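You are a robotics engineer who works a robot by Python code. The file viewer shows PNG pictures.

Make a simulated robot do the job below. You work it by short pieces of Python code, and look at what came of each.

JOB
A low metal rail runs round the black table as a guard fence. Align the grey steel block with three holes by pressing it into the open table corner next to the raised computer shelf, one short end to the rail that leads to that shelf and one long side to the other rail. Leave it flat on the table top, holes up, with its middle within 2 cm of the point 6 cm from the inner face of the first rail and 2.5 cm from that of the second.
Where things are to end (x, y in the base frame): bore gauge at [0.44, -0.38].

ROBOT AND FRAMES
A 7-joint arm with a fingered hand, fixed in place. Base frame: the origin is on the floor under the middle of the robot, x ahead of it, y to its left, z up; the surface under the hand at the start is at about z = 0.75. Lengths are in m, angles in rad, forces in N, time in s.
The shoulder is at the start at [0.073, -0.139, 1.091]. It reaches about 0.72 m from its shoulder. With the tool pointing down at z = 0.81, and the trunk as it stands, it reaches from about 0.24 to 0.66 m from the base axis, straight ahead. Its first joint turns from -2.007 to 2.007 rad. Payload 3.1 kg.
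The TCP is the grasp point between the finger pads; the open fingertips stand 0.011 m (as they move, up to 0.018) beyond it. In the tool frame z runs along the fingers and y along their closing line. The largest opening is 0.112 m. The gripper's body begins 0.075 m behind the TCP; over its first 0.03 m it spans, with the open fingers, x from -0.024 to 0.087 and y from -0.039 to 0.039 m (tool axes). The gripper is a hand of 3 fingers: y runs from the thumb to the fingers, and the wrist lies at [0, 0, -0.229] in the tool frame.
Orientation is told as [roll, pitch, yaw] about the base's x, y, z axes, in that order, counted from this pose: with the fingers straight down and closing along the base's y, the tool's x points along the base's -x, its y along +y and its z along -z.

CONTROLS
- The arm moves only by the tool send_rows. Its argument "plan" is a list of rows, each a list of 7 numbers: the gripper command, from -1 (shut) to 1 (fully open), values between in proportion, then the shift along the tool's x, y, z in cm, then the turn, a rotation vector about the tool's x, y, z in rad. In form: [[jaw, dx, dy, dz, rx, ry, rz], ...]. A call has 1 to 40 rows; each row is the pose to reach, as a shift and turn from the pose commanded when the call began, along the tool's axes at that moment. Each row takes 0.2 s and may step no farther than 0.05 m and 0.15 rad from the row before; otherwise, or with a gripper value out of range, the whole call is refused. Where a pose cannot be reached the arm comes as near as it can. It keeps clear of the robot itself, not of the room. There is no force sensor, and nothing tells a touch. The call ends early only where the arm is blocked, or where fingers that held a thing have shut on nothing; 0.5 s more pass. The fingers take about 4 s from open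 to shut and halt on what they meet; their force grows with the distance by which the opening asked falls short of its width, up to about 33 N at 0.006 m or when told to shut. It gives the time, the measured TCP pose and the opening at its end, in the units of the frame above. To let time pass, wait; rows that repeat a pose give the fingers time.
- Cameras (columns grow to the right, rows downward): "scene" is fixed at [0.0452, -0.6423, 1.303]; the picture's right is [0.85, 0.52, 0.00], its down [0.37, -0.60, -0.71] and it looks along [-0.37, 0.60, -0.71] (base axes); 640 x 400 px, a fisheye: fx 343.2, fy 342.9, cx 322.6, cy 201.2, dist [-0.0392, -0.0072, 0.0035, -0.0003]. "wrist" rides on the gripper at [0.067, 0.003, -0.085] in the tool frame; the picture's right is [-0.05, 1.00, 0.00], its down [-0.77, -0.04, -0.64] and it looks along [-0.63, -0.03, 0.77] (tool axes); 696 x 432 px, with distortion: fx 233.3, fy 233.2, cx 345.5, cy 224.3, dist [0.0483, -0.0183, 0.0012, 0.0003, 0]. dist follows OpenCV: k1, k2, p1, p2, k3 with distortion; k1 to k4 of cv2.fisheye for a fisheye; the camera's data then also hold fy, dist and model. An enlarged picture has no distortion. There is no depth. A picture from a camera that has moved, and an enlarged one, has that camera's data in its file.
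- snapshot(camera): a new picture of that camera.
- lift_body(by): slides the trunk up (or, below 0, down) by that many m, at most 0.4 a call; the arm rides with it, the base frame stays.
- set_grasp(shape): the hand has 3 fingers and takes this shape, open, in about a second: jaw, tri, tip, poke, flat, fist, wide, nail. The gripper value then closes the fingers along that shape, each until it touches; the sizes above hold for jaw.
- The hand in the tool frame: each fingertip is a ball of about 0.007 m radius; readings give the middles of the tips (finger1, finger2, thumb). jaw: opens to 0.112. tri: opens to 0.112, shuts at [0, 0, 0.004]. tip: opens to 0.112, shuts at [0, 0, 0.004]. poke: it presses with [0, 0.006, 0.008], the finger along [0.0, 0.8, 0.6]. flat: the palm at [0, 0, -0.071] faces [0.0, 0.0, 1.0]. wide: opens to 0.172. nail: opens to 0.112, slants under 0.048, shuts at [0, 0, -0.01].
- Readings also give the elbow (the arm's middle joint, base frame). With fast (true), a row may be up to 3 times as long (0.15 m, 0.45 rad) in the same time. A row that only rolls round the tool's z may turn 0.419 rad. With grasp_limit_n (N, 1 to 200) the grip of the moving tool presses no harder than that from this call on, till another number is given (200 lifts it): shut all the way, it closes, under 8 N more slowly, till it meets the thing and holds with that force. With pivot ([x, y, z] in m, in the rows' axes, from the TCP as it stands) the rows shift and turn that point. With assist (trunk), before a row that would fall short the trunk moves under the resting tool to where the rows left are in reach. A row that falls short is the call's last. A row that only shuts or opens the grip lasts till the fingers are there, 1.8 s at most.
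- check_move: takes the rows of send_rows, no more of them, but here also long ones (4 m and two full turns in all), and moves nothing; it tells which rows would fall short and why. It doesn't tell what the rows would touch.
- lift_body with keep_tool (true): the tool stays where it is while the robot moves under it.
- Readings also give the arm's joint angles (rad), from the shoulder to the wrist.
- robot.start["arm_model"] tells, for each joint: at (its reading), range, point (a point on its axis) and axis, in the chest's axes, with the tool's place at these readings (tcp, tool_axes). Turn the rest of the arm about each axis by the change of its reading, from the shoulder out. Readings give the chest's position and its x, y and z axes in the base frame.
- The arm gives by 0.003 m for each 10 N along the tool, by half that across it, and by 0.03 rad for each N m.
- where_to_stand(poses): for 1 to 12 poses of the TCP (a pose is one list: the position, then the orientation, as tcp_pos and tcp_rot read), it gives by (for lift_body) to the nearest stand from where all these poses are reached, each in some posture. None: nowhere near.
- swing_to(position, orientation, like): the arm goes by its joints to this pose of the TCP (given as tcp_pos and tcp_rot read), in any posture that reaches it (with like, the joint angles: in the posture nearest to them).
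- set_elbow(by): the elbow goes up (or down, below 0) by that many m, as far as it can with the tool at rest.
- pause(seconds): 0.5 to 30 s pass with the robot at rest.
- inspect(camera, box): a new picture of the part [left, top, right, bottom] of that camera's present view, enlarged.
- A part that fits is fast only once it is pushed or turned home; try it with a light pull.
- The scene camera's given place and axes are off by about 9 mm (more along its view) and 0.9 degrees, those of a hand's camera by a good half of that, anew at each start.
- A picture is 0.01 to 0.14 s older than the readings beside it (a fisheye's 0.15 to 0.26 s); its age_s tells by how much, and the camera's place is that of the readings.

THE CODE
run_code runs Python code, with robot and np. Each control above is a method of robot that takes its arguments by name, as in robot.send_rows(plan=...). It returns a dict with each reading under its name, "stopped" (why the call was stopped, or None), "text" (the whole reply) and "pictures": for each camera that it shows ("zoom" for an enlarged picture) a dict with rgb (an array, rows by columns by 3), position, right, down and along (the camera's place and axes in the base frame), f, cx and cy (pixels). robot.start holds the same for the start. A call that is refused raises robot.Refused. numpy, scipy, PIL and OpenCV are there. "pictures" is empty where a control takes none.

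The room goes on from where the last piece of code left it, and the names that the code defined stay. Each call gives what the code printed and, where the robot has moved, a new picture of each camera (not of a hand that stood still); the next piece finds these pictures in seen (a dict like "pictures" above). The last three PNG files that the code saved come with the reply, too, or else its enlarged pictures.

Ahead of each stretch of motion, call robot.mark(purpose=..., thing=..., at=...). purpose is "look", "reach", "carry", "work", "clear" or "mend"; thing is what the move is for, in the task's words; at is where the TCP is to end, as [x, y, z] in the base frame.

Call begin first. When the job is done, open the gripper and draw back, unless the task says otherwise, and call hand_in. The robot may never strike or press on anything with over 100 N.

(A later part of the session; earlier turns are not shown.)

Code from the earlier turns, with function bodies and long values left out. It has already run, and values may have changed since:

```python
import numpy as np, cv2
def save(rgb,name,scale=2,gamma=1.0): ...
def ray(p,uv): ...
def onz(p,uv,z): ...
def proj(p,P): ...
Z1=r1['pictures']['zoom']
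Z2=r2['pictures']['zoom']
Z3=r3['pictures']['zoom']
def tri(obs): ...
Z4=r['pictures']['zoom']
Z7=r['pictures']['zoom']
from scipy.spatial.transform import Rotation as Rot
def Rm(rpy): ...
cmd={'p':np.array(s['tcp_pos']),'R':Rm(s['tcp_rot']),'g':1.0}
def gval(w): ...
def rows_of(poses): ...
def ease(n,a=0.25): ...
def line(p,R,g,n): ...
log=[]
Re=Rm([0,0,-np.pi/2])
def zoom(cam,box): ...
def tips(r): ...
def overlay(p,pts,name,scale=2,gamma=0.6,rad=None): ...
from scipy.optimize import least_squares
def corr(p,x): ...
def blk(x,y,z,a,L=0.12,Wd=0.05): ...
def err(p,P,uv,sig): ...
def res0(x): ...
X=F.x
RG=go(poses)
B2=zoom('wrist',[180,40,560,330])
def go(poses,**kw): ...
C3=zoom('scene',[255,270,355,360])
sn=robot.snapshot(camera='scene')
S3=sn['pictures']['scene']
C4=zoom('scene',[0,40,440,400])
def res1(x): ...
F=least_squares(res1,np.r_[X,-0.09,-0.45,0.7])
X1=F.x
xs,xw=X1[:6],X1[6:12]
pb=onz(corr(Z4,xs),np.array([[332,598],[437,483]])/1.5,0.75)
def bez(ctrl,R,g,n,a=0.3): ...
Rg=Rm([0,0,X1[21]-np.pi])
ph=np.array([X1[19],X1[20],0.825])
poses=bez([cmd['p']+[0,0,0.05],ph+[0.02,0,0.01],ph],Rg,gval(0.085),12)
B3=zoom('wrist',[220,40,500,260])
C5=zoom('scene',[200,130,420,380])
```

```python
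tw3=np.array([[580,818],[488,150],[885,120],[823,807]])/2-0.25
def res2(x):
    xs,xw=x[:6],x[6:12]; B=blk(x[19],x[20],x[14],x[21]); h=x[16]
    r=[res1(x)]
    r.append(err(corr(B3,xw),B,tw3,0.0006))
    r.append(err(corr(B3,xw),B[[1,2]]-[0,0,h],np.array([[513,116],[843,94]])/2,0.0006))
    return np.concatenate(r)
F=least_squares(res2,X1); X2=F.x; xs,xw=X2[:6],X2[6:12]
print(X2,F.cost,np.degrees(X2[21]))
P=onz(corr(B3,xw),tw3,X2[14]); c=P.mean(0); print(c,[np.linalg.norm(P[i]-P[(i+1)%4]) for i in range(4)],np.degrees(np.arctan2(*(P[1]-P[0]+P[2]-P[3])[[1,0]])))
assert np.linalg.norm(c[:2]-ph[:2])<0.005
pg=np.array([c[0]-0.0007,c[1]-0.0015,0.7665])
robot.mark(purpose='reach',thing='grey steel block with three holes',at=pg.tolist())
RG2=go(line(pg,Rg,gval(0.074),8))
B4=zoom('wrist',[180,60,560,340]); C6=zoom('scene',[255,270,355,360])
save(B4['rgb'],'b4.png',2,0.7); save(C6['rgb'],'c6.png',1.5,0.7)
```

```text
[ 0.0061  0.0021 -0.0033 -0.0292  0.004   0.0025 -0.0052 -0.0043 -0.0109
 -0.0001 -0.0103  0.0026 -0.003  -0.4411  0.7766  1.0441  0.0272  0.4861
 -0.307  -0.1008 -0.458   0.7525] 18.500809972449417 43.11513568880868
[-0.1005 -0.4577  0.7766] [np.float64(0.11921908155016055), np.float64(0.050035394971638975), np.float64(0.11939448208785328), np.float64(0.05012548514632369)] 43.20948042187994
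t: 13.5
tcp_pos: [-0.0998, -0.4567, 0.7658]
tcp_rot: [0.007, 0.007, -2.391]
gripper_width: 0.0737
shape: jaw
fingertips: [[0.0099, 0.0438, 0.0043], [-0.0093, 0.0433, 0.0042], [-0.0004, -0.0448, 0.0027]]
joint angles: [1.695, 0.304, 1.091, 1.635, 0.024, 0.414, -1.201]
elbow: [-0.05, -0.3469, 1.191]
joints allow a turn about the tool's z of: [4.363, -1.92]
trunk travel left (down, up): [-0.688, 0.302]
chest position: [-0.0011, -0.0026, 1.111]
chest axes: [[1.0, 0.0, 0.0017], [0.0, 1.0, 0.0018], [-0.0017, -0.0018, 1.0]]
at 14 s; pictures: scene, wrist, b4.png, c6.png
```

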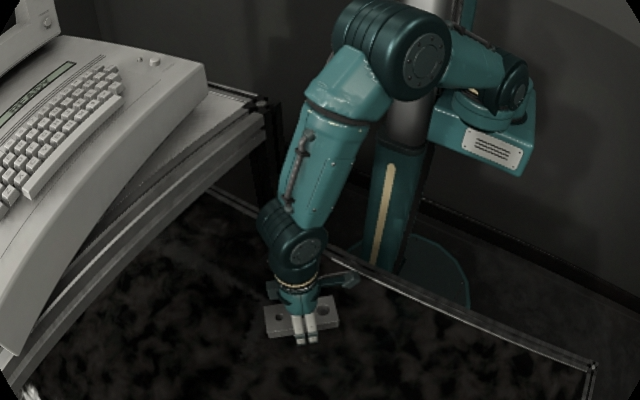

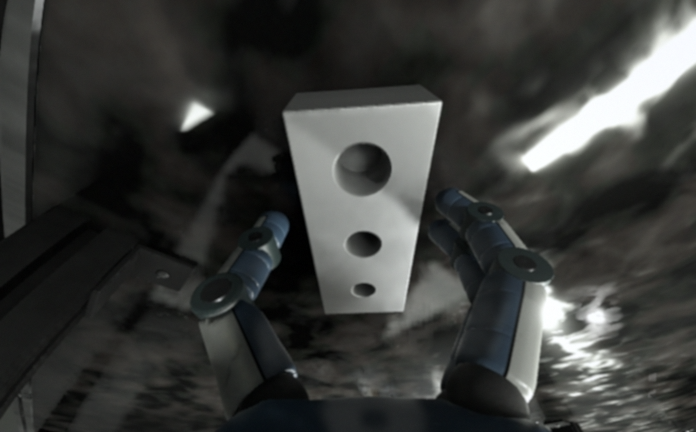

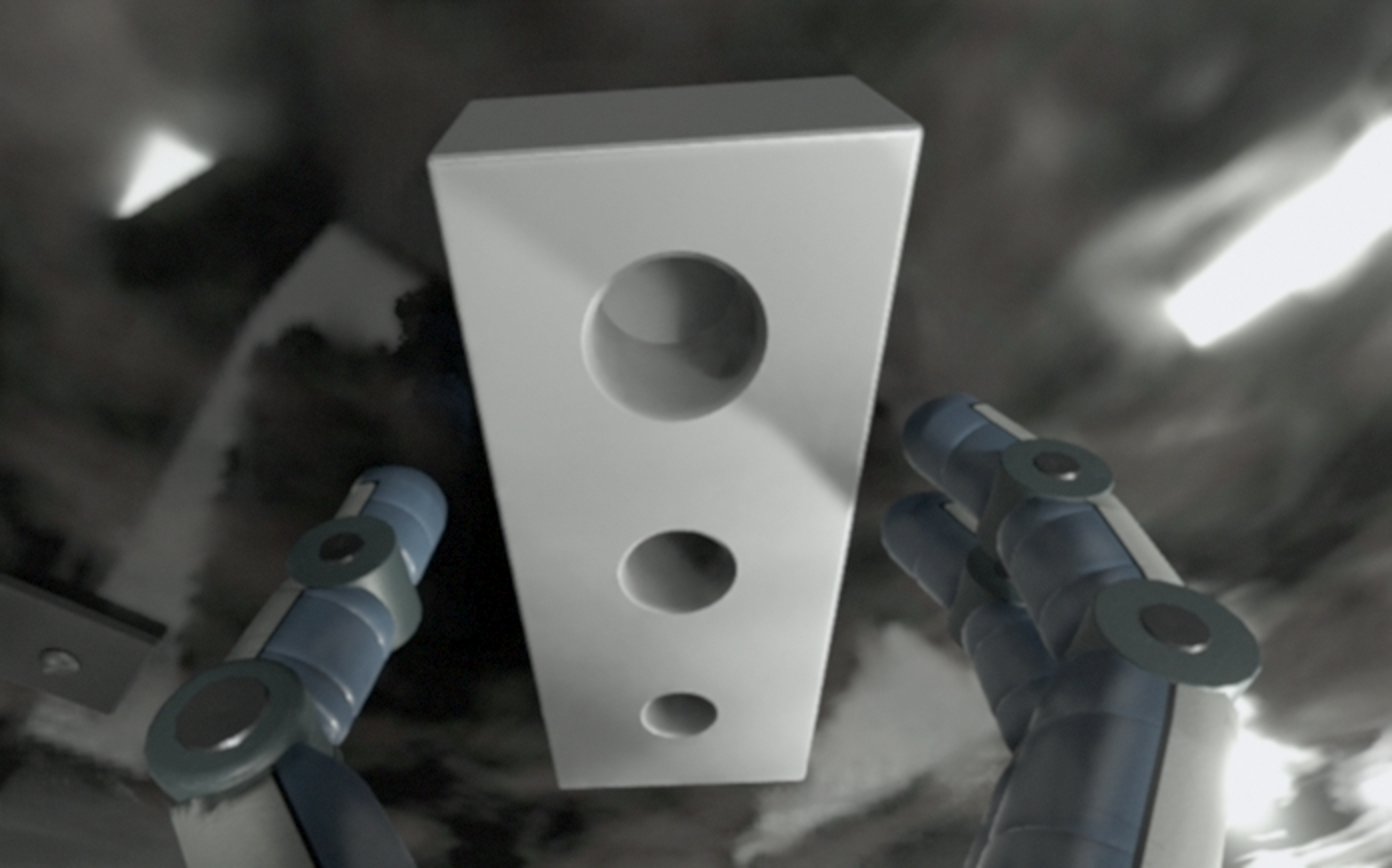

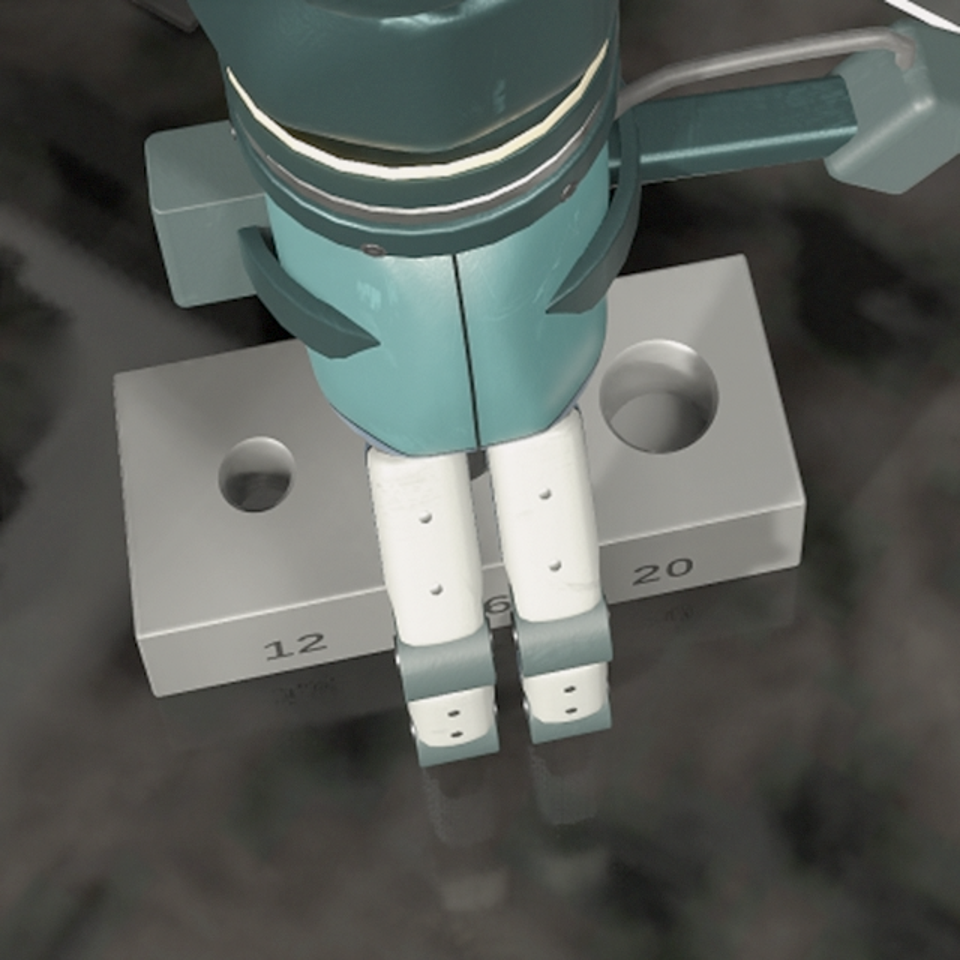

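```python
RC=go([(-1,cmd['p'],cmd['R'])])
B5=zoom('wrist',[180,60,560,340]); C7=zoom('scene',[255,270,355,360])
save(B5['rgb'],'b5.png',2,0.7); save(C7['rgb'],'c7.png',1.5,0.7)
```

```text
t: 15.7
tcp_pos: [-0.0998, -0.4567, 0.7655]
tcp_rot: [0.009, 0.007, -2.391]
gripper_width: 0.0448
shape: jaw
fingertips: [[0.0096, 0.0298, 0.0038], [-0.01, 0.0303, 0.0032], [-0.0004, -0.0281, 0.0035]]
joint angles: [1.696, 0.304, 1.093, 1.637, 0.028, 0.412, -1.204]
elbow: [-0.0515, -0.3401, 1.1892]
joints allow a turn about the tool's z of: [4.363, -1.92]
trunk travel left (down, up): [-0.688, 0.302]
chest position: [-0.0011, -0.0027, 1.111]
chest axes: [[1.0, 0.0, 0.0017], [0.0, 1.0, 0.0019], [-0.0017, -0.0019, 1.0]]
at 16 s; pictures: scene, wrist, b5.png, c7.png
```

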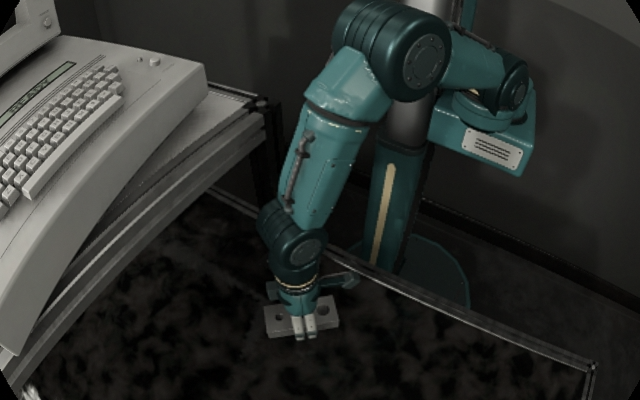

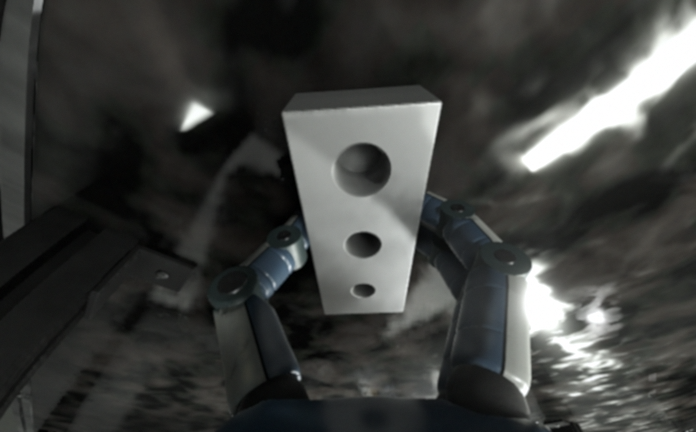

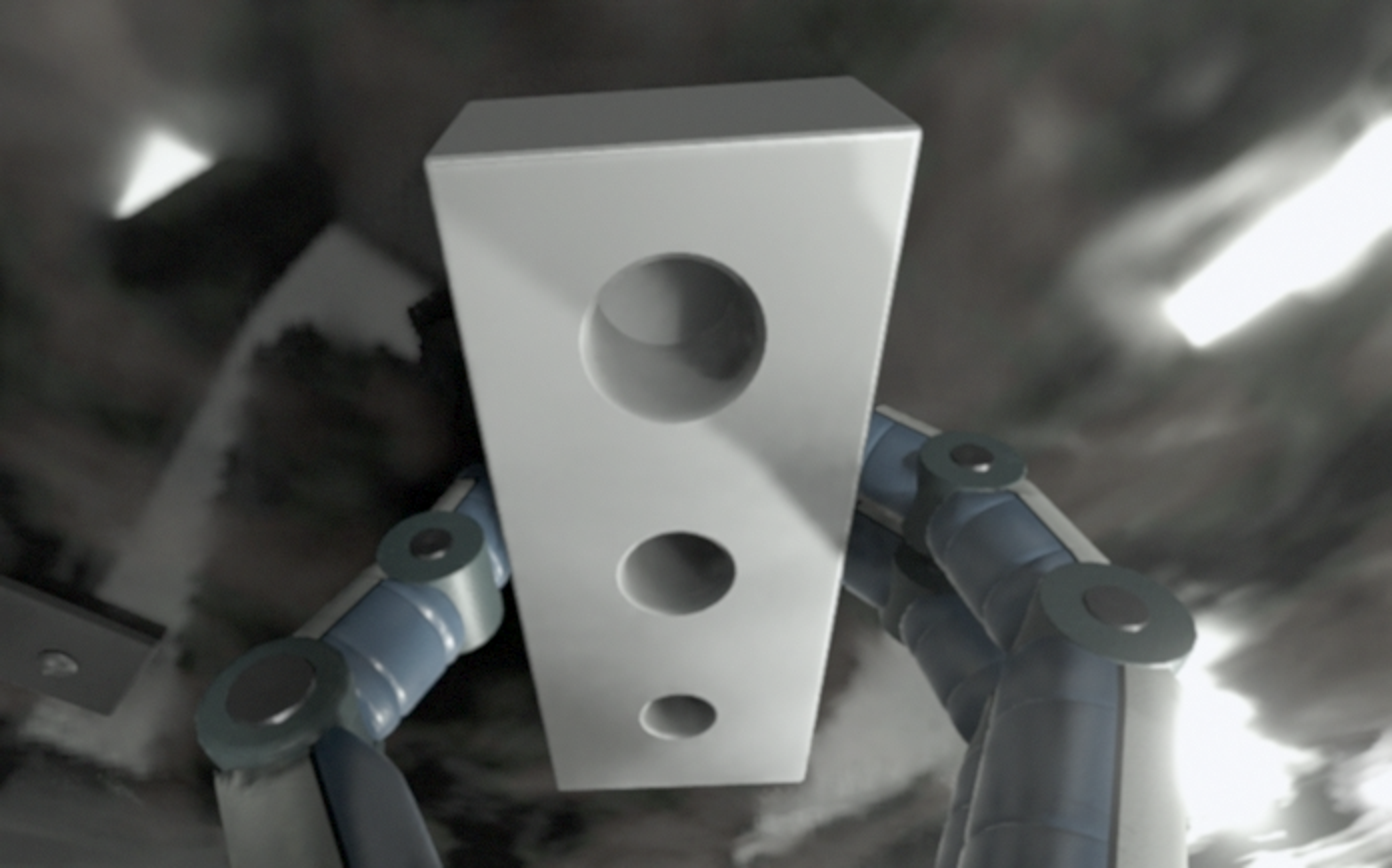

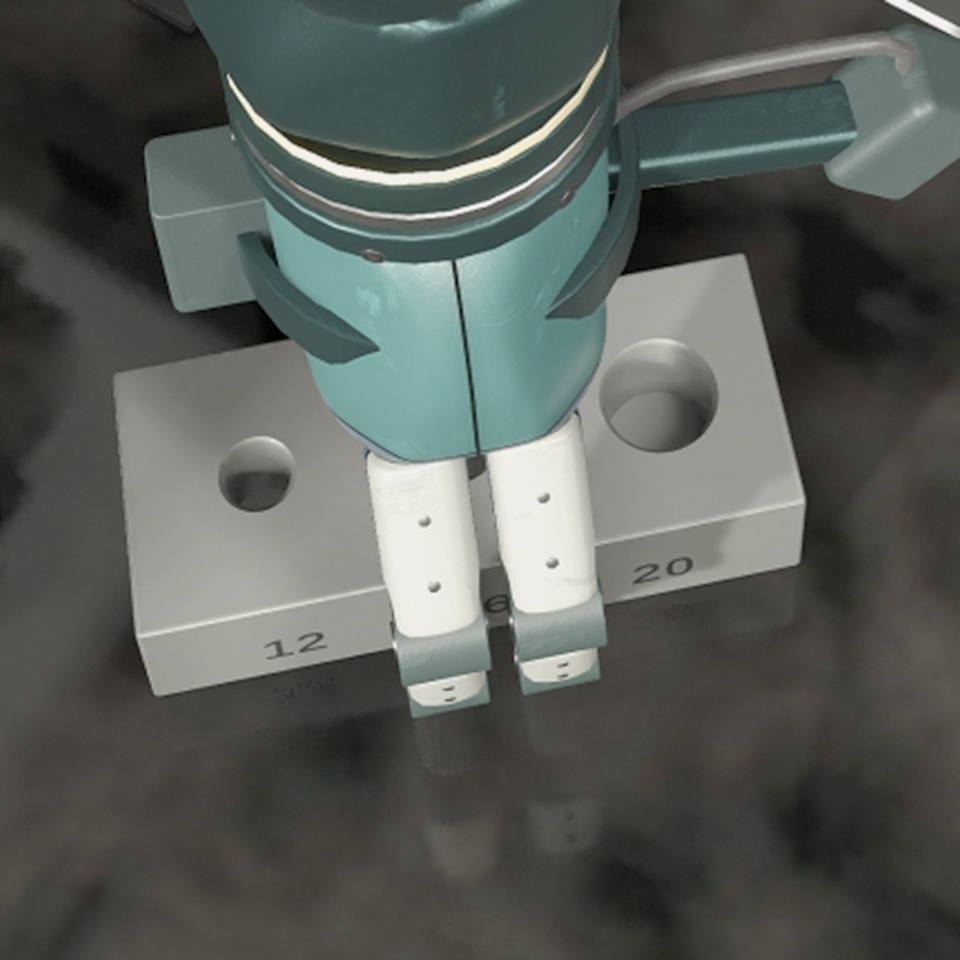

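```python
robot.mark(purpose='carry',thing='grey steel block with three holes',at=[0.426,-0.40,0.7665])
Rl=Rm([0,0,X1[21]-np.pi+0.03])
RL=go(bez([cmd['p']+[0,0,0.022],cmd['p']+[0.015,0,0.027]],Rl,-1,6,0.4))
B6=zoom('wrist',[180,60,560,340]); C8=zoom('scene',[255,260,365,360])
save(B6['rgb'],'b6.png',2,0.7); save(C8['rgb'],'c8.png',1.5,0.7)
```

```text
t: 17.2
tcp_pos: [-0.0855, -0.4586, 0.793]
tcp_rot: [0.012, 0.008, -2.362]
gripper_width: 0.0445
shape: jaw
fingertips: [[0.0096, 0.0298, 0.0038], [-0.01, 0.0303, 0.0032], [-0.0004, -0.0281, 0.0035]]
joint angles: [1.665, 0.305, 0.981, 1.719, 0.031, 0.442, -1.208]
elbow: [-0.0395, -0.3369, 1.2124]
joints allow a turn about the tool's z of: [4.363, -1.92]
trunk travel left (down, up): [-0.688, 0.302]
chest position: [-0.001, -0.0025, 1.1109]
chest axes: [[1.0, 0.0, 0.0017], [0.0, 1.0, 0.0031], [-0.0017, -0.0031, 1.0]]
at 17 s; pictures: scene, wrist, b6.png, c8.png
```

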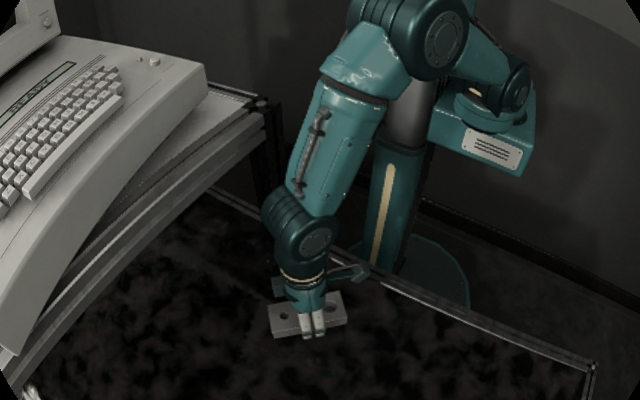

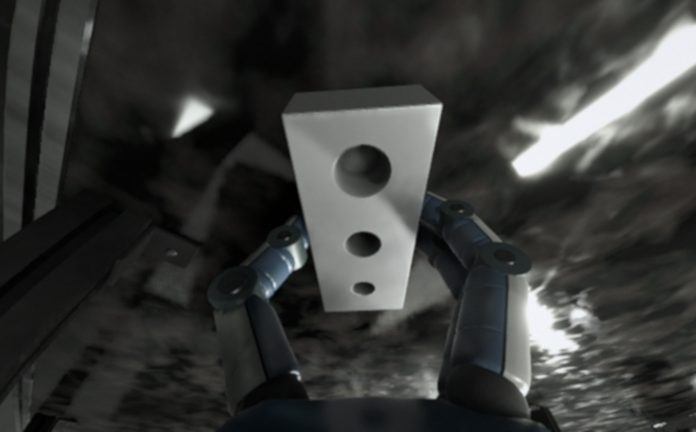

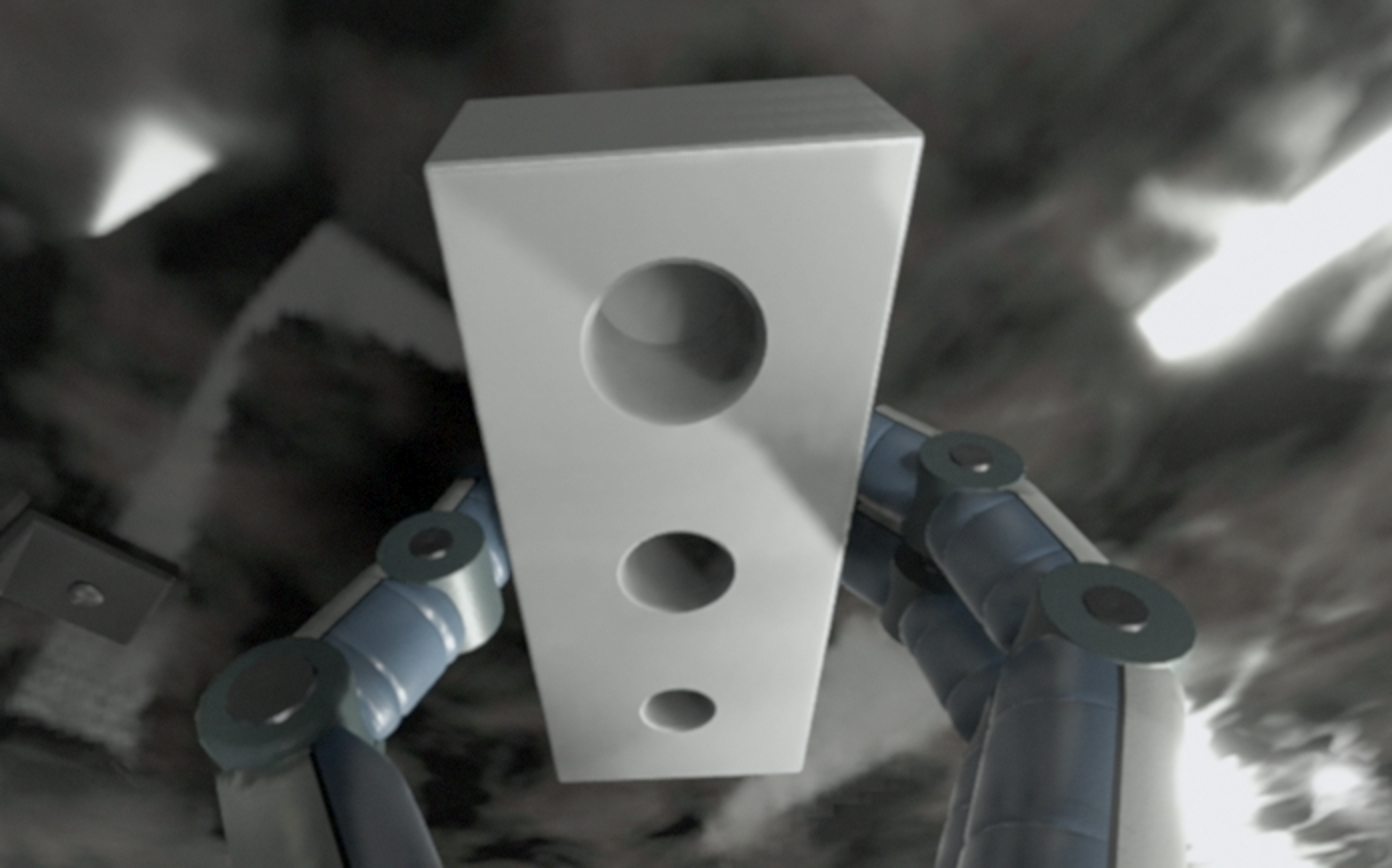

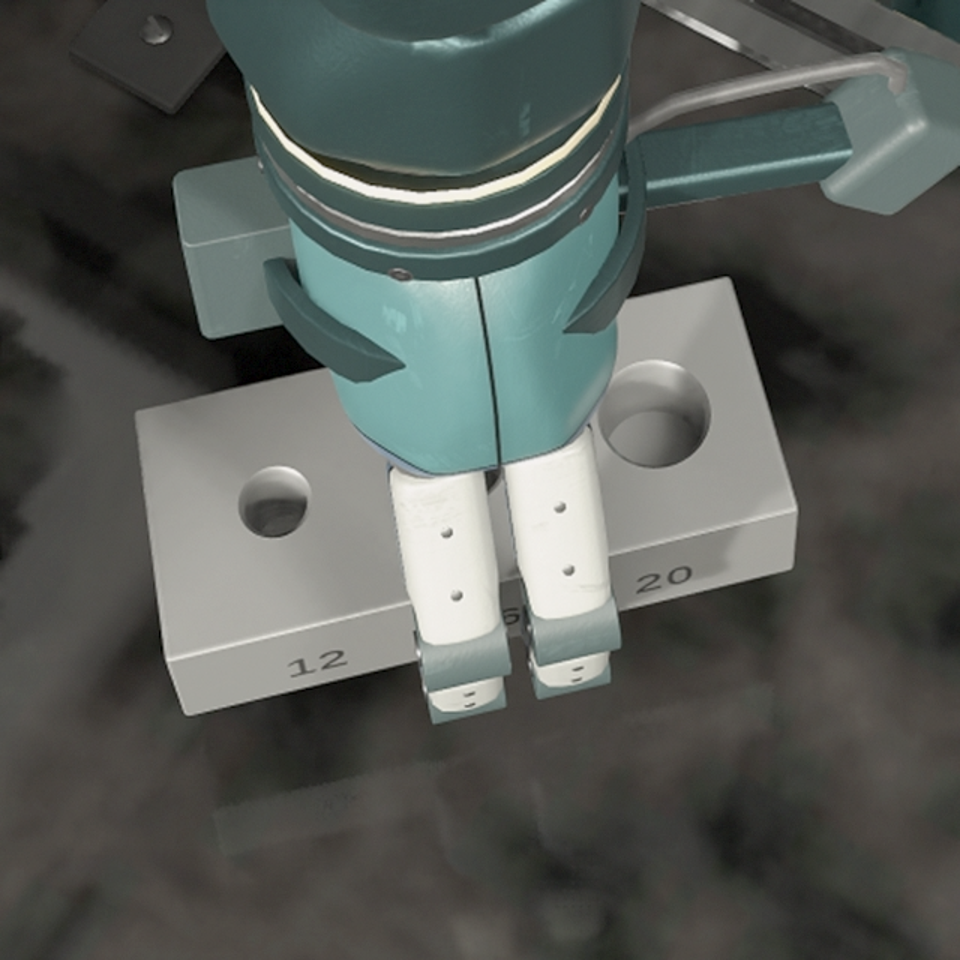

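```python
pe=np.array([0.423,-0.402,0.782])
poses=bez([cmd['p']+[0.08,0,0.02],pe+[-0.05,-0.03,0.035],pe],Re,-1,20,0.3)
print(robot.check_move(plan=rows_of(poses))['text'])
RE=go(poses)
B7=zoom('wrist',[180,60,560,340]); B8=zoom('wrist',[250,0,600,220]); C9=zoom('scene',[545,350,610,400])
save(B7['rgb'],'b7.png',2,0.7); save(B8['rgb'],'b8.png',2,0.7); save(C9['rgb'],'c9.png',1.5,0.7)
```

```text
every row is in reach
fingertips at the last pose, as now bent (base frame): [[0.453, -0.391, 0.784], [0.454, -0.411, 0.784], [0.396, -0.401, 0.784]]
t: 22.2
tcp_pos: [0.4241, -0.4012, 0.7885]
tcp_rot: [0.011, -0.008, -1.572]
gripper_width: 0.0445
shape: jaw
fingertips: [[0.0096, 0.0298, 0.0038], [-0.01, 0.0303, 0.0032], [-0.0004, -0.0281, 0.0035]]
joint angles: [0.864, -0.04, 1.15, 1.325, 0.005, 0.649, -0.827]
elbow: [0.3057, -0.2734, 1.1771]
joints allow a turn about the tool's z of: [4.014, -2.269]
trunk travel left (down, up): [-0.688, 0.302]
chest position: [0.0025, -0.0022, 1.1106]
chest axes: [[1.0, 0.0, -0.0022], [0.0, 1.0, 0.0024], [0.0022, -0.0024, 1.0]]
at 22 s; pictures: scene, wrist, b7.png, b8.png, c9.png
```

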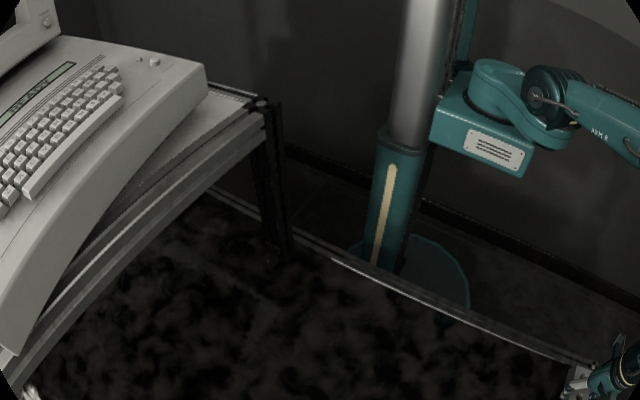

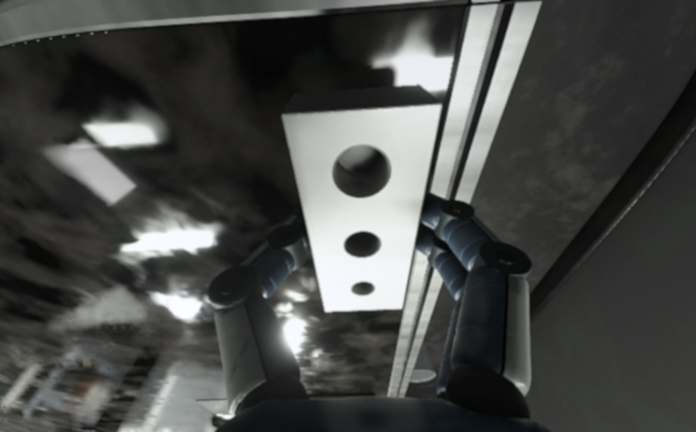

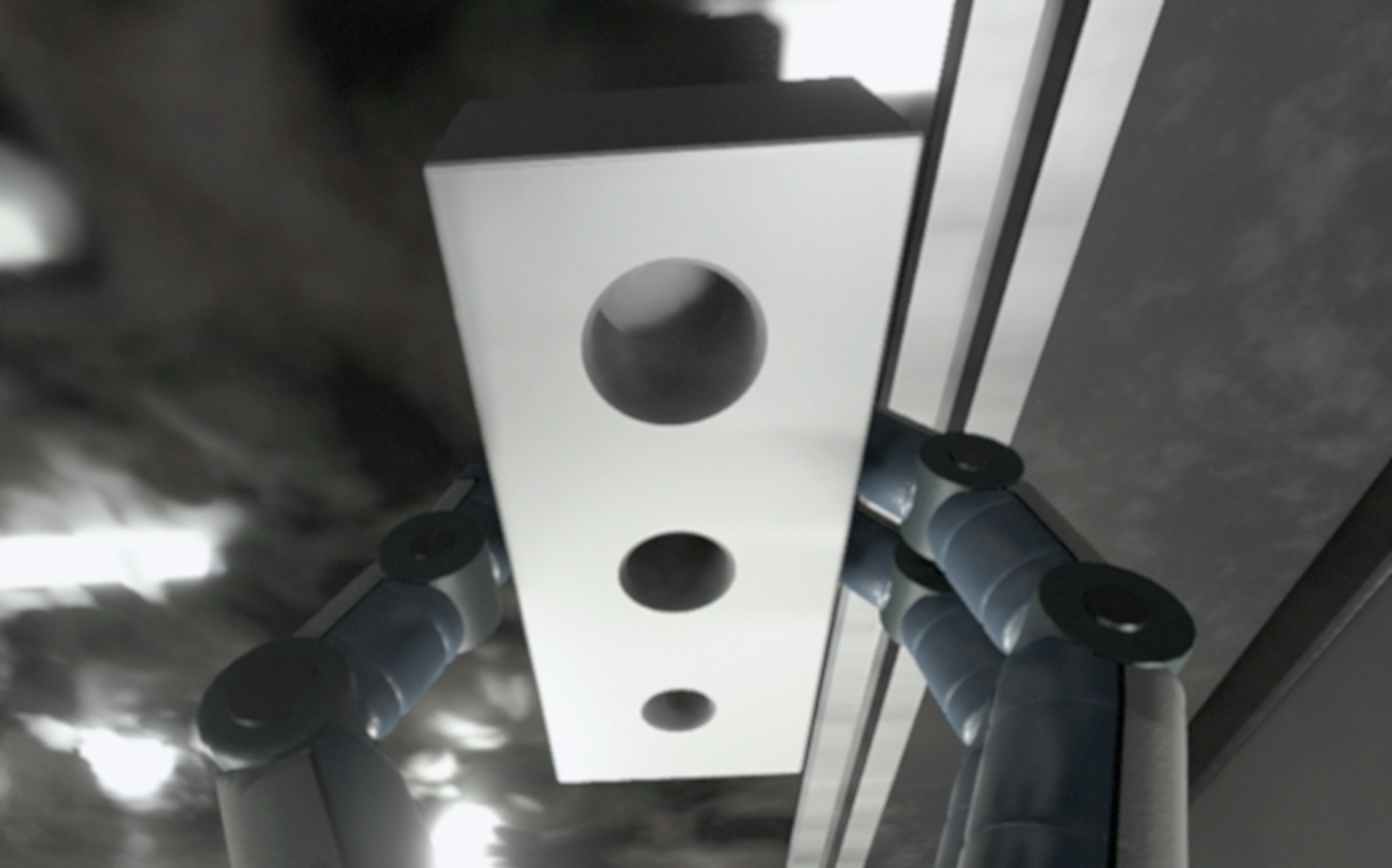

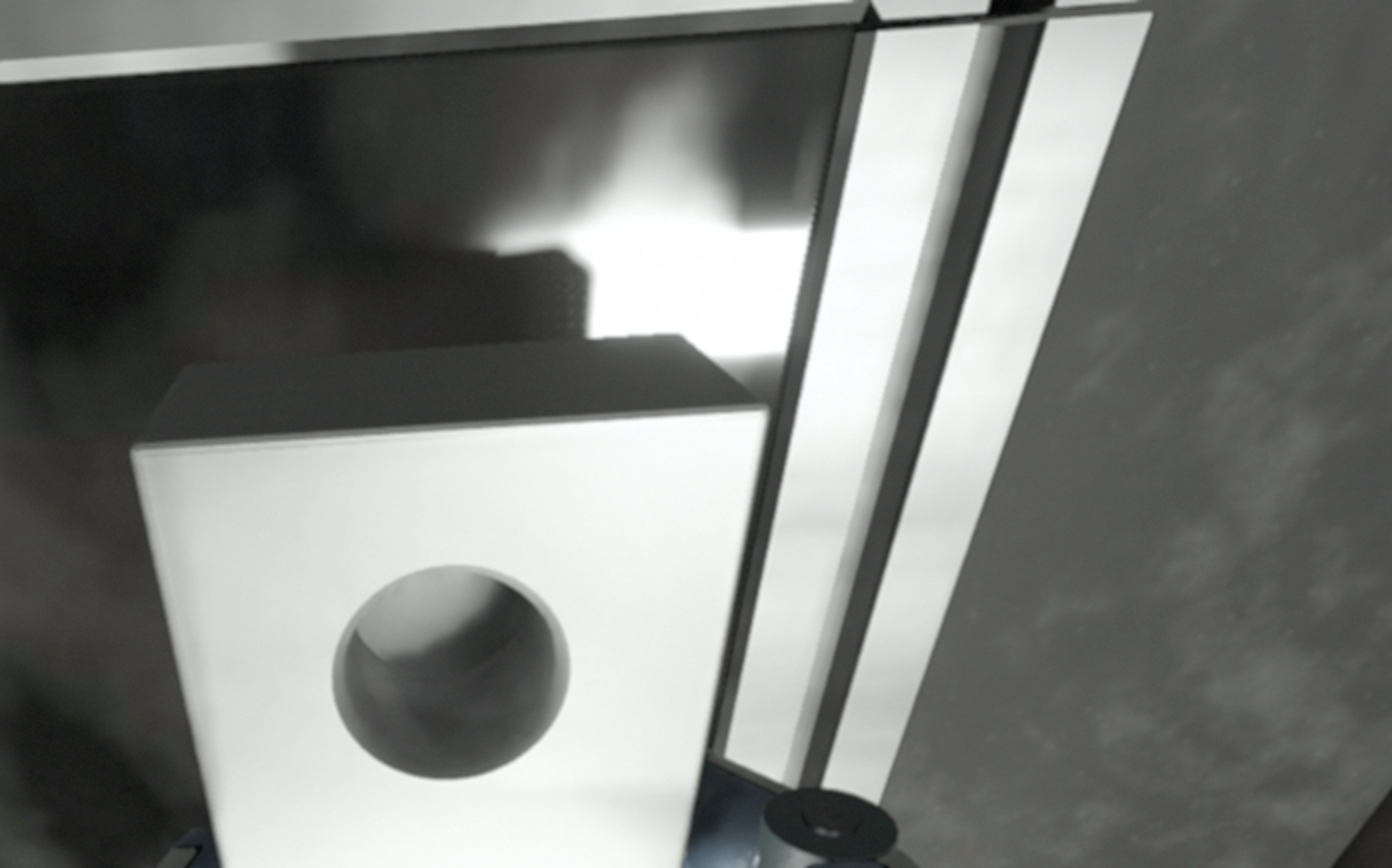

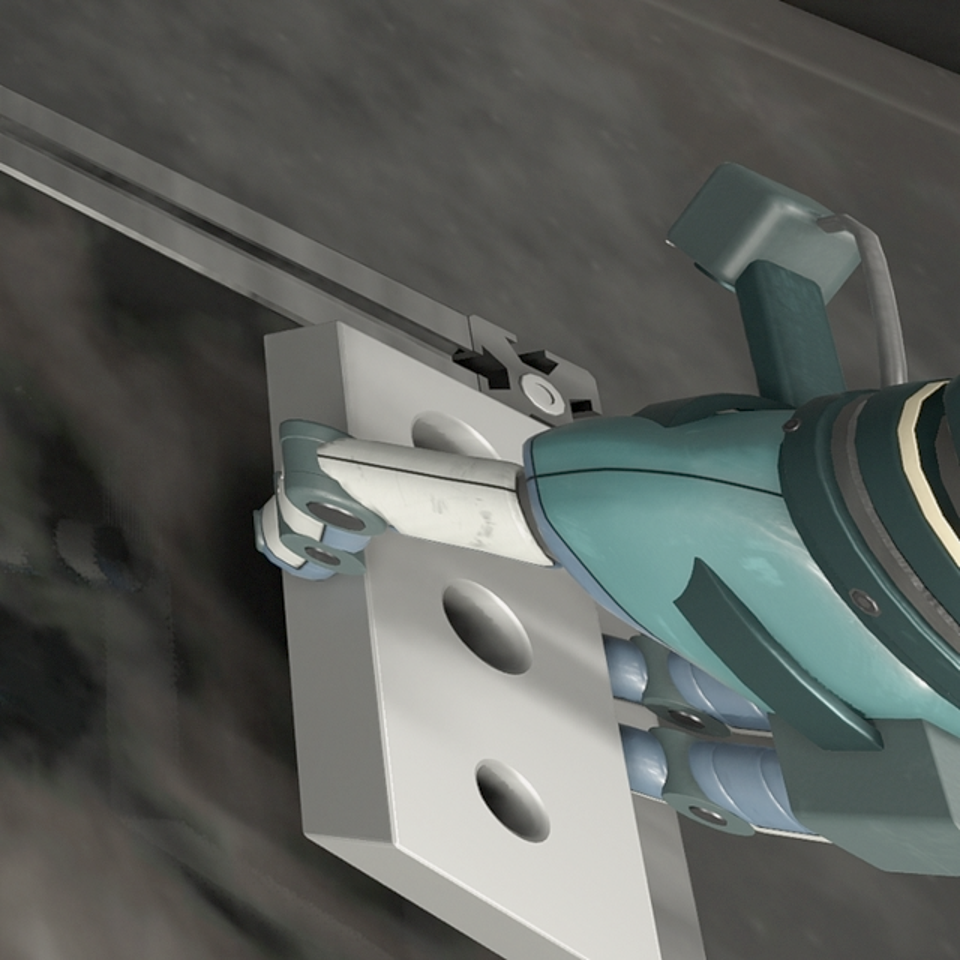

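```python
def box(q,h,L=0.12,Wd=0.05):
    Rb=Rot.from_euler('xyz',q[3:6]).as_matrix()
    T=np.array([[-Wd/2,-L/2,0],[-Wd/2,L/2,0],[Wd/2,L/2,0],[Wd/2,-L/2,0]])
    return np.r_[T,T-[0,0,h]]@Rb.T+q[:3]
def lerr(p,P,dirn,uv,sig):
    d=ray(p,uv); n=np.cross(d,dirn); n/=np.linalg.norm(n,axis=1,keepdims=True)
    return (n@(P-p['position']))/sig
def res3(x):
    xs,xw=x[:6],x[6:12]; h=x[16]; B=blk(x[19],x[20],x[14],x[21])
    r=[res2(x[:22])]
    r.append(err(corr(B4,xw),np.r_[B,B[[1,2]]-[0,0,h]],np.array([[559,789],[427,159],[924,127],[806,779],[470,100],[852,75]])/2-0.25,0.0006))
    Q=box(x[22:28],h); C=np.array([x[28],x[29],x[31]]); a=x[30]
    r.append([(x[31]-(x[14]-h))/0.001])
    ex=np.array([np.cos(a),np.sin(a),0]);ey=np.array([-np.sin(a),np.cos(a),0])
    r.append(err(corr(B7,xw),Q[[0,1,2,3,5,6]],np.array([[558,783],[424,166],[924,134],[801,773],[468,101],[853,78]])/2-0.25,0.0003))
    r.append(err(corr(C9,xs),Q[[0,1,4,5]],np.array([[394,846],[338,321],[304,833],[264,336]])/1.5,0.0006))
    r.append(err(corr(B8,xw),C,np.array([854,27])/2,0.0003))
    r.append(err(corr(Z7,xs),C,np.array([343,495])/1.5,0.0006))
    r.append(err(corr(Z3,xw),C,[297,224],0.002))
    r.append(lerr(corr(B8,xw),C,ex,np.array([[0,85]])/2,0.0003))
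    r.append(lerr(corr(B8,xw),C,ey,np.array([[708,750]])/2,0.0003))
    r.append(lerr(corr(B7,xw),C,ey,np.array([[953,0],[785,867]])/2,0.0004))
    r.append(lerr(corr(Z2,xs),C,ey,np.array([[365,639]]),0.001))
    r.append(lerr(corr(Z2,xs),C,ex,np.array([[34,0]]),0.001))
    r.append(lerr(corr(Z1,xs),C,ex,np.array([[353,0],[639,148]]),0.001))
    return np.concatenate(r)
F=least_squares(res3,np.r_[X2,0.425,-0.402,0.799,0,0,0,0.47,-0.321,0,0.75]); X3=F.x; xs,xw=X3[:6],X3[6:12]
print(X3,F.cost); print(np.round(F.fun[-66:],1))
print(box(X3[22:28],X3[16]))
```

```text
[ 0.0074  0.006  -0.0045 -0.0222 -0.0005 -0.0017 -0.0053 -0.0043 -0.0111
 -0.0016 -0.0087 -0.0023 -0.0031 -0.4411  0.7769  1.0494  0.0275  0.4841
 -0.3049 -0.1009 -0.4584  0.7588  0.4263 -0.4021  0.7986  0.0058  0.0093
  0.0022  0.4703 -0.3191  0.0008  0.7485] 29.838236247274587
[ 0.2  0.4 -0.7  0.5  0.8 -0.1  0.5  0.6 -0.2 -0.3  0.3 -0.1  0.   0.3
  0.   0.7 -0.3  0.1 -0.9  0.1 -0.1  0.1  0.5  0.4 -0.2  0.5  0.2  0.1
  0.3 -0.   0.1 -0.9 -0.6  0.3  0.8  0.   0.2 -0.3  0.1 -0.2 -0.6  0.7
 -0.  -0.6 -1.1 -0.8 -0.7  0.3 -0.3 -1.   0.1 -0.4  0.8  0.4  0.8 -0.5
  0.4 -0.4  0.4  0.3  0.8 -0.3  0.2  0.2 -0.1 -0.4]
[[ 0.4014 -0.4621  0.7985]
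 [ 0.4012 -0.3421  0.7992]
 [ 0.4512 -0.342   0.7988]
 [ 0.4514 -0.462   0.7981]
 [ 0.4012 -0.4619  0.771 ]
 [ 0.4009 -0.3419  0.7717]
 [ 0.4509 -0.3418  0.7713]
 [ 0.4512 -0.4618  0.7706]]
at 22 s; pictures: none, as the robot has not moved
```

```python
cmd.update(p=np.array(RE['tcp_pos']),R=Rm(RE['tcp_rot']))
p0=cmd['p'].copy(); Rk=cmd['R'].copy()
pd=p0+[0.004,0.005,-0.0235]
robot.mark(purpose='carry',thing='grey steel block with three holes',at=pd.tolist())
RD=go(bez([p0+[0.003,0.004,-0.01],pd],Rk,-1,7,0.4))
D0=zoom('wrist',[250,0,600,220]); E0=zoom('scene',[545,350,610,400])
assert not RD['stopped']
ps=p0+[0.0165,0.0195,-0.0238]
robot.mark(purpose='work',thing='grey steel block with three holes',at=(p0+[0.020,0.0235,-0.0238]).tolist())
RS=go(line(ps,Rk,-1,7))
D1=zoom('wrist',[180,30,560,340]); D2=zoom('wrist',[380,55,480,125]); E1=zoom('scene',[545,350,610,400])
save(D1['rgb'],'d1.png',2,0.7); save(D2['rgb'],'d2.png',2,0.7); save(E1['rgb'],'e1.png',1.5,0.7)
```

```text
t: 23.7
tcp_pos: [0.4282, -0.3964, 0.7655]
tcp_rot: [0.012, -0.008, -1.573]
gripper_width: 0.0445
shape: jaw
fingertips: [[0.0096, 0.0298, 0.0038], [-0.01, 0.0303, 0.0032], [-0.0004, -0.0281, 0.0035]]
joint angles: [0.852, -0.04, 1.229, 1.276, 0.005, 0.62, -0.817]
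elbow: [0.3123, -0.2784, 1.1593]
joints allow a turn about the tool's z of: [4.014, -2.269]
trunk travel left (down, up): [-0.688, 0.302]
chest position: [0.0026, -0.0025, 1.1113]
chest axes: [[1.0, 0.0, -0.0018], [0.0, 1.0, 0.0018], [0.0018, -0.0018, 1.0]]
t: 25.3
tcp_pos: [0.4397, -0.3819, 0.766]
tcp_rot: [0.012, -0.008, -1.573]
gripper_width: 0.0445
shape: jaw
fingertips: [[0.0096, 0.0298, 0.0038], [-0.01, 0.0303, 0.0032], [-0.0004, -0.0281, 0.0035]]
joint angles: [0.824, -0.049, 1.218, 1.3, 0.003, 0.606, -0.777]
elbow: [0.3201, -0.2647, 1.1602]
joints allow a turn about the tool's z of: [3.84, -2.269]
trunk travel left (down, up): [-0.688, 0.302]
chest position: [0.0027, -0.0026, 1.1112]
chest axes: [[1.0, 0.0, -0.0018], [0.0, 1.0, 0.0019], [0.0018, -0.0019, 1.0]]
at 25 s; pictures: scene, wrist, d1.png, d2.png, e1.png
```

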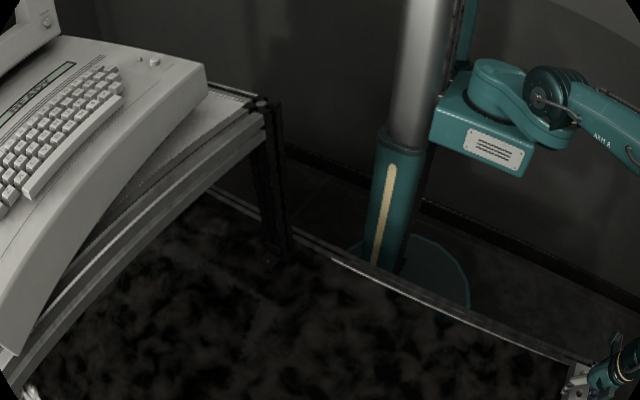

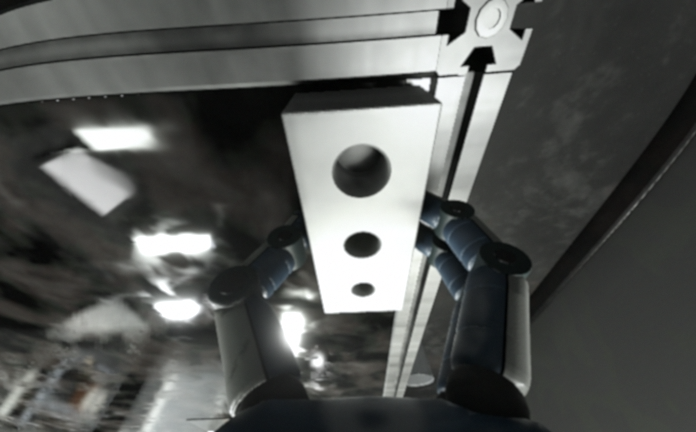

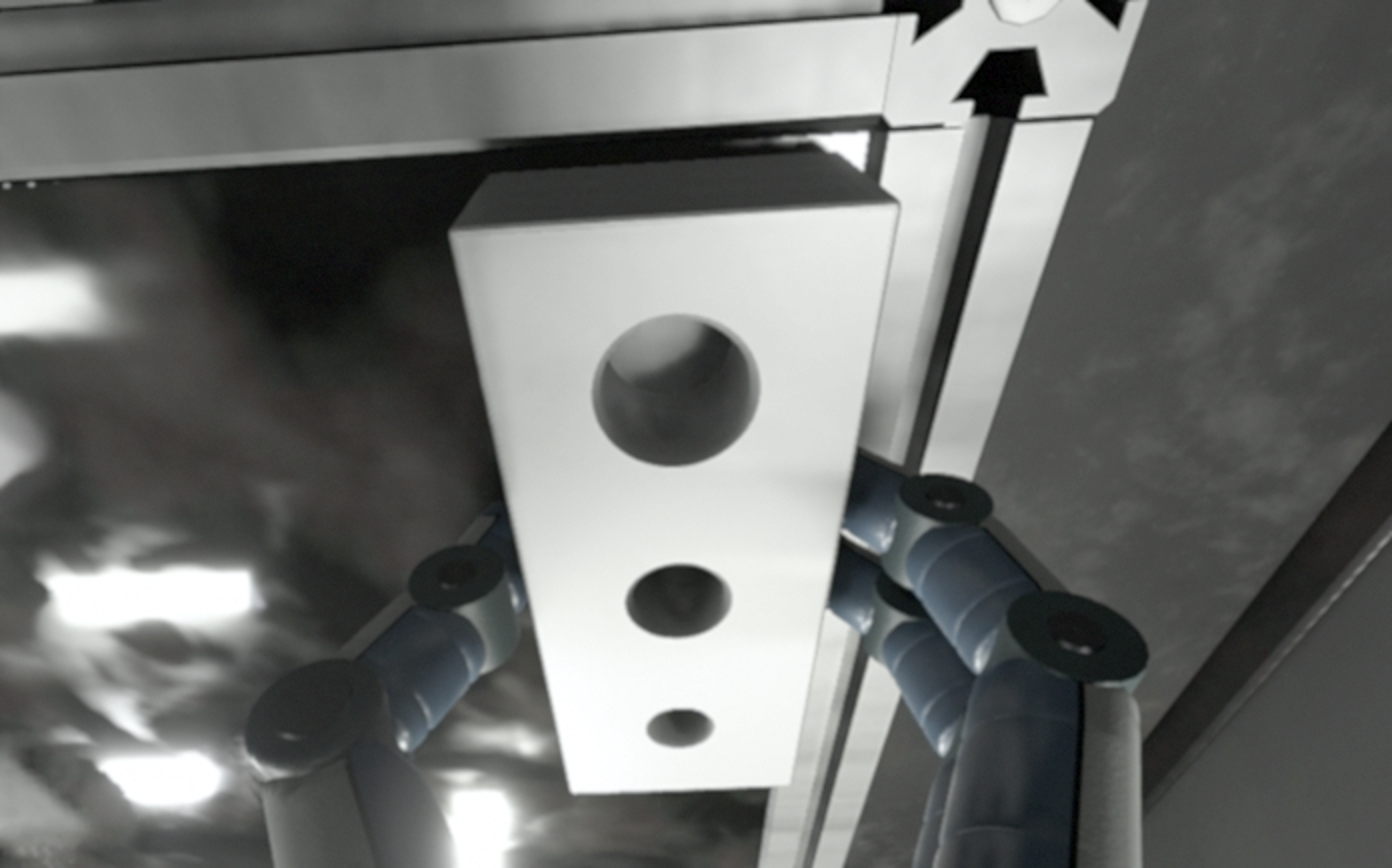

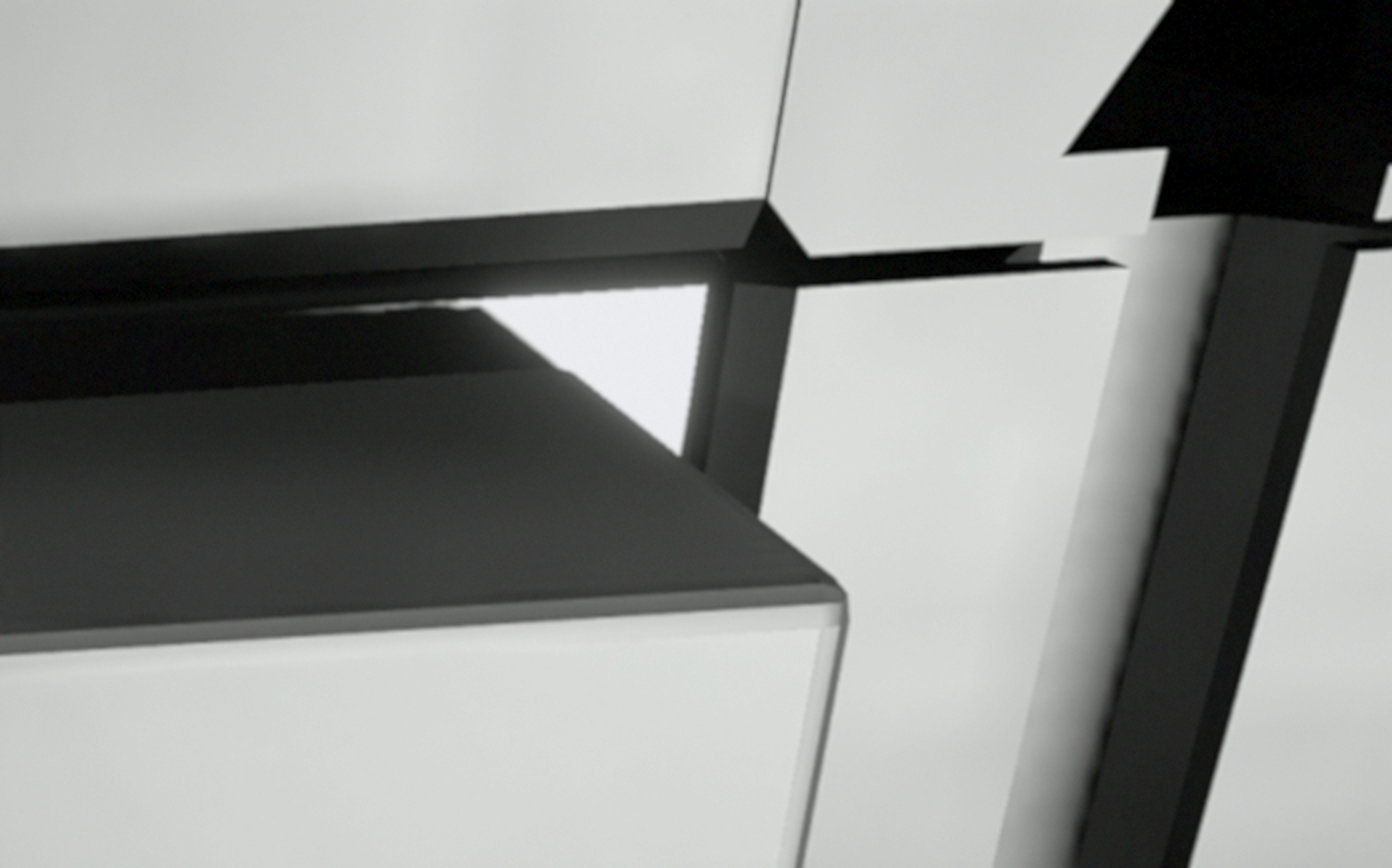

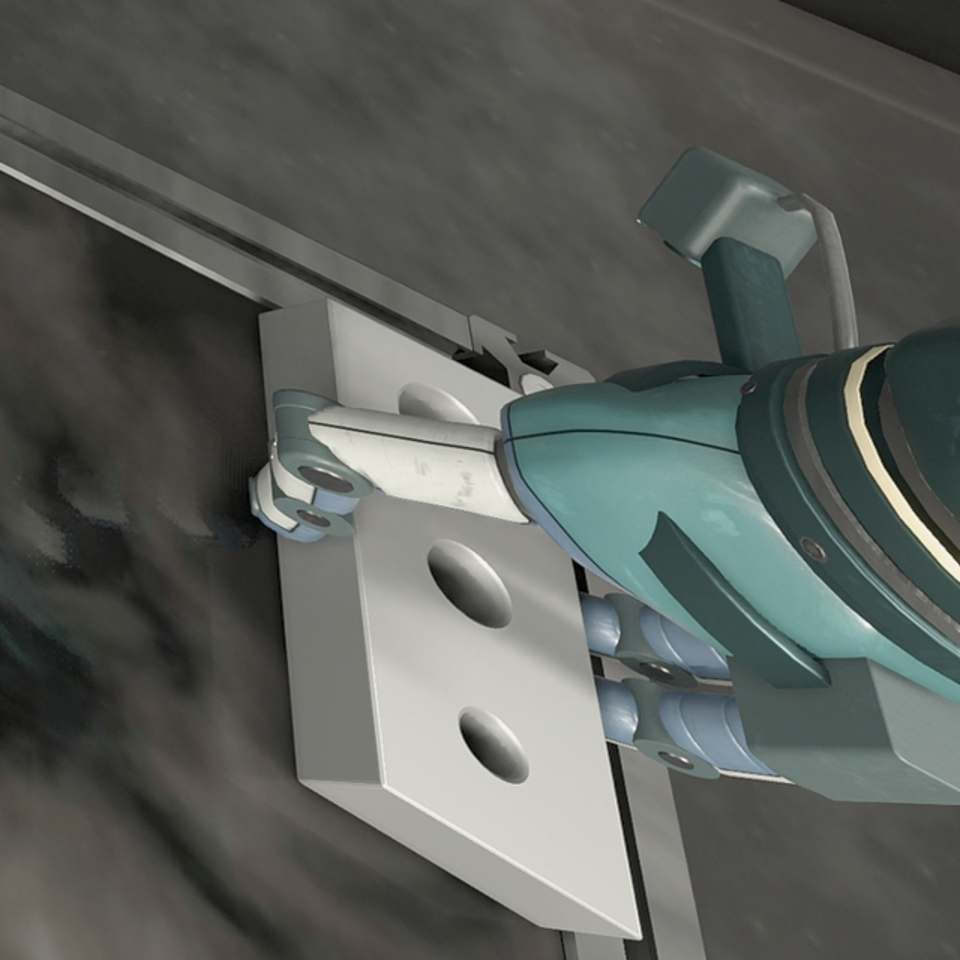

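```python
zt=0.749
a=onz(corr(D2,xw),np.array([[570,372],[724,255]])/2,zt); print(a,a[1]-a[0])
b=onz(corr(E1,xs),np.array([[545,927],[561,931],[259,314],[259,302]])/1.5,zt); print(b)
gap=(a[1]-a[0])[:2]
assert (gap<0.008).all() and (gap>0).all()
pp=cmd['p']+np.r_[gap+0.001,0]
robot.mark(purpose='work',thing='grey steel block with three holes',at=pp.tolist())
RP=go(line(pp,Rk,-1,5))
D3=zoom('wrist',[180,30,560,340]); D4=zoom('wrist',[380,55,480,125]); E2=zoom('scene',[545,350,610,400])
save(D3['rgb'],'d3.png',2,0.7); save(D4['rgb'],'d4.png',2,0.5); save(E2['rgb'],'e2.png',1.5,0.7)
```

```text
[[ 0.4655 -0.3234  0.749 ]
 [ 0.4698 -0.3204  0.749 ]] [0.0044 0.003  0.    ]
[[ 0.4661 -0.4419  0.749 ]
 [ 0.4694 -0.4406  0.749 ]
 [ 0.4154 -0.323   0.749 ]
 [ 0.4157 -0.3192  0.749 ]]
t: 26.4
tcp_pos: [0.444, -0.3777, 0.7657]
tcp_rot: [0.012, -0.008, -1.573]
gripper_width: 0.0445
shape: jaw
fingertips: [[0.0096, 0.0298, 0.0038], [-0.0095, 0.0297, 0.0035], [-0.0004, -0.0281, 0.0035]]
joint angles: [0.815, -0.051, 1.223, 1.288, 0.003, 0.614, -0.764]
elbow: [0.3214, -0.2642, 1.1602]
joints allow a turn about the tool's z of: [3.84, -2.269]
trunk travel left (down, up): [-0.688, 0.302]
chest position: [0.0024, -0.0026, 1.1112]
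chest axes: [[1.0, -0.0002, -0.0015], [0.0002, 1.0, 0.0019], [0.0015, -0.0019, 1.0]]
at 26 s; pictures: scene, wrist, d3.png, d4.png, e2.png
```

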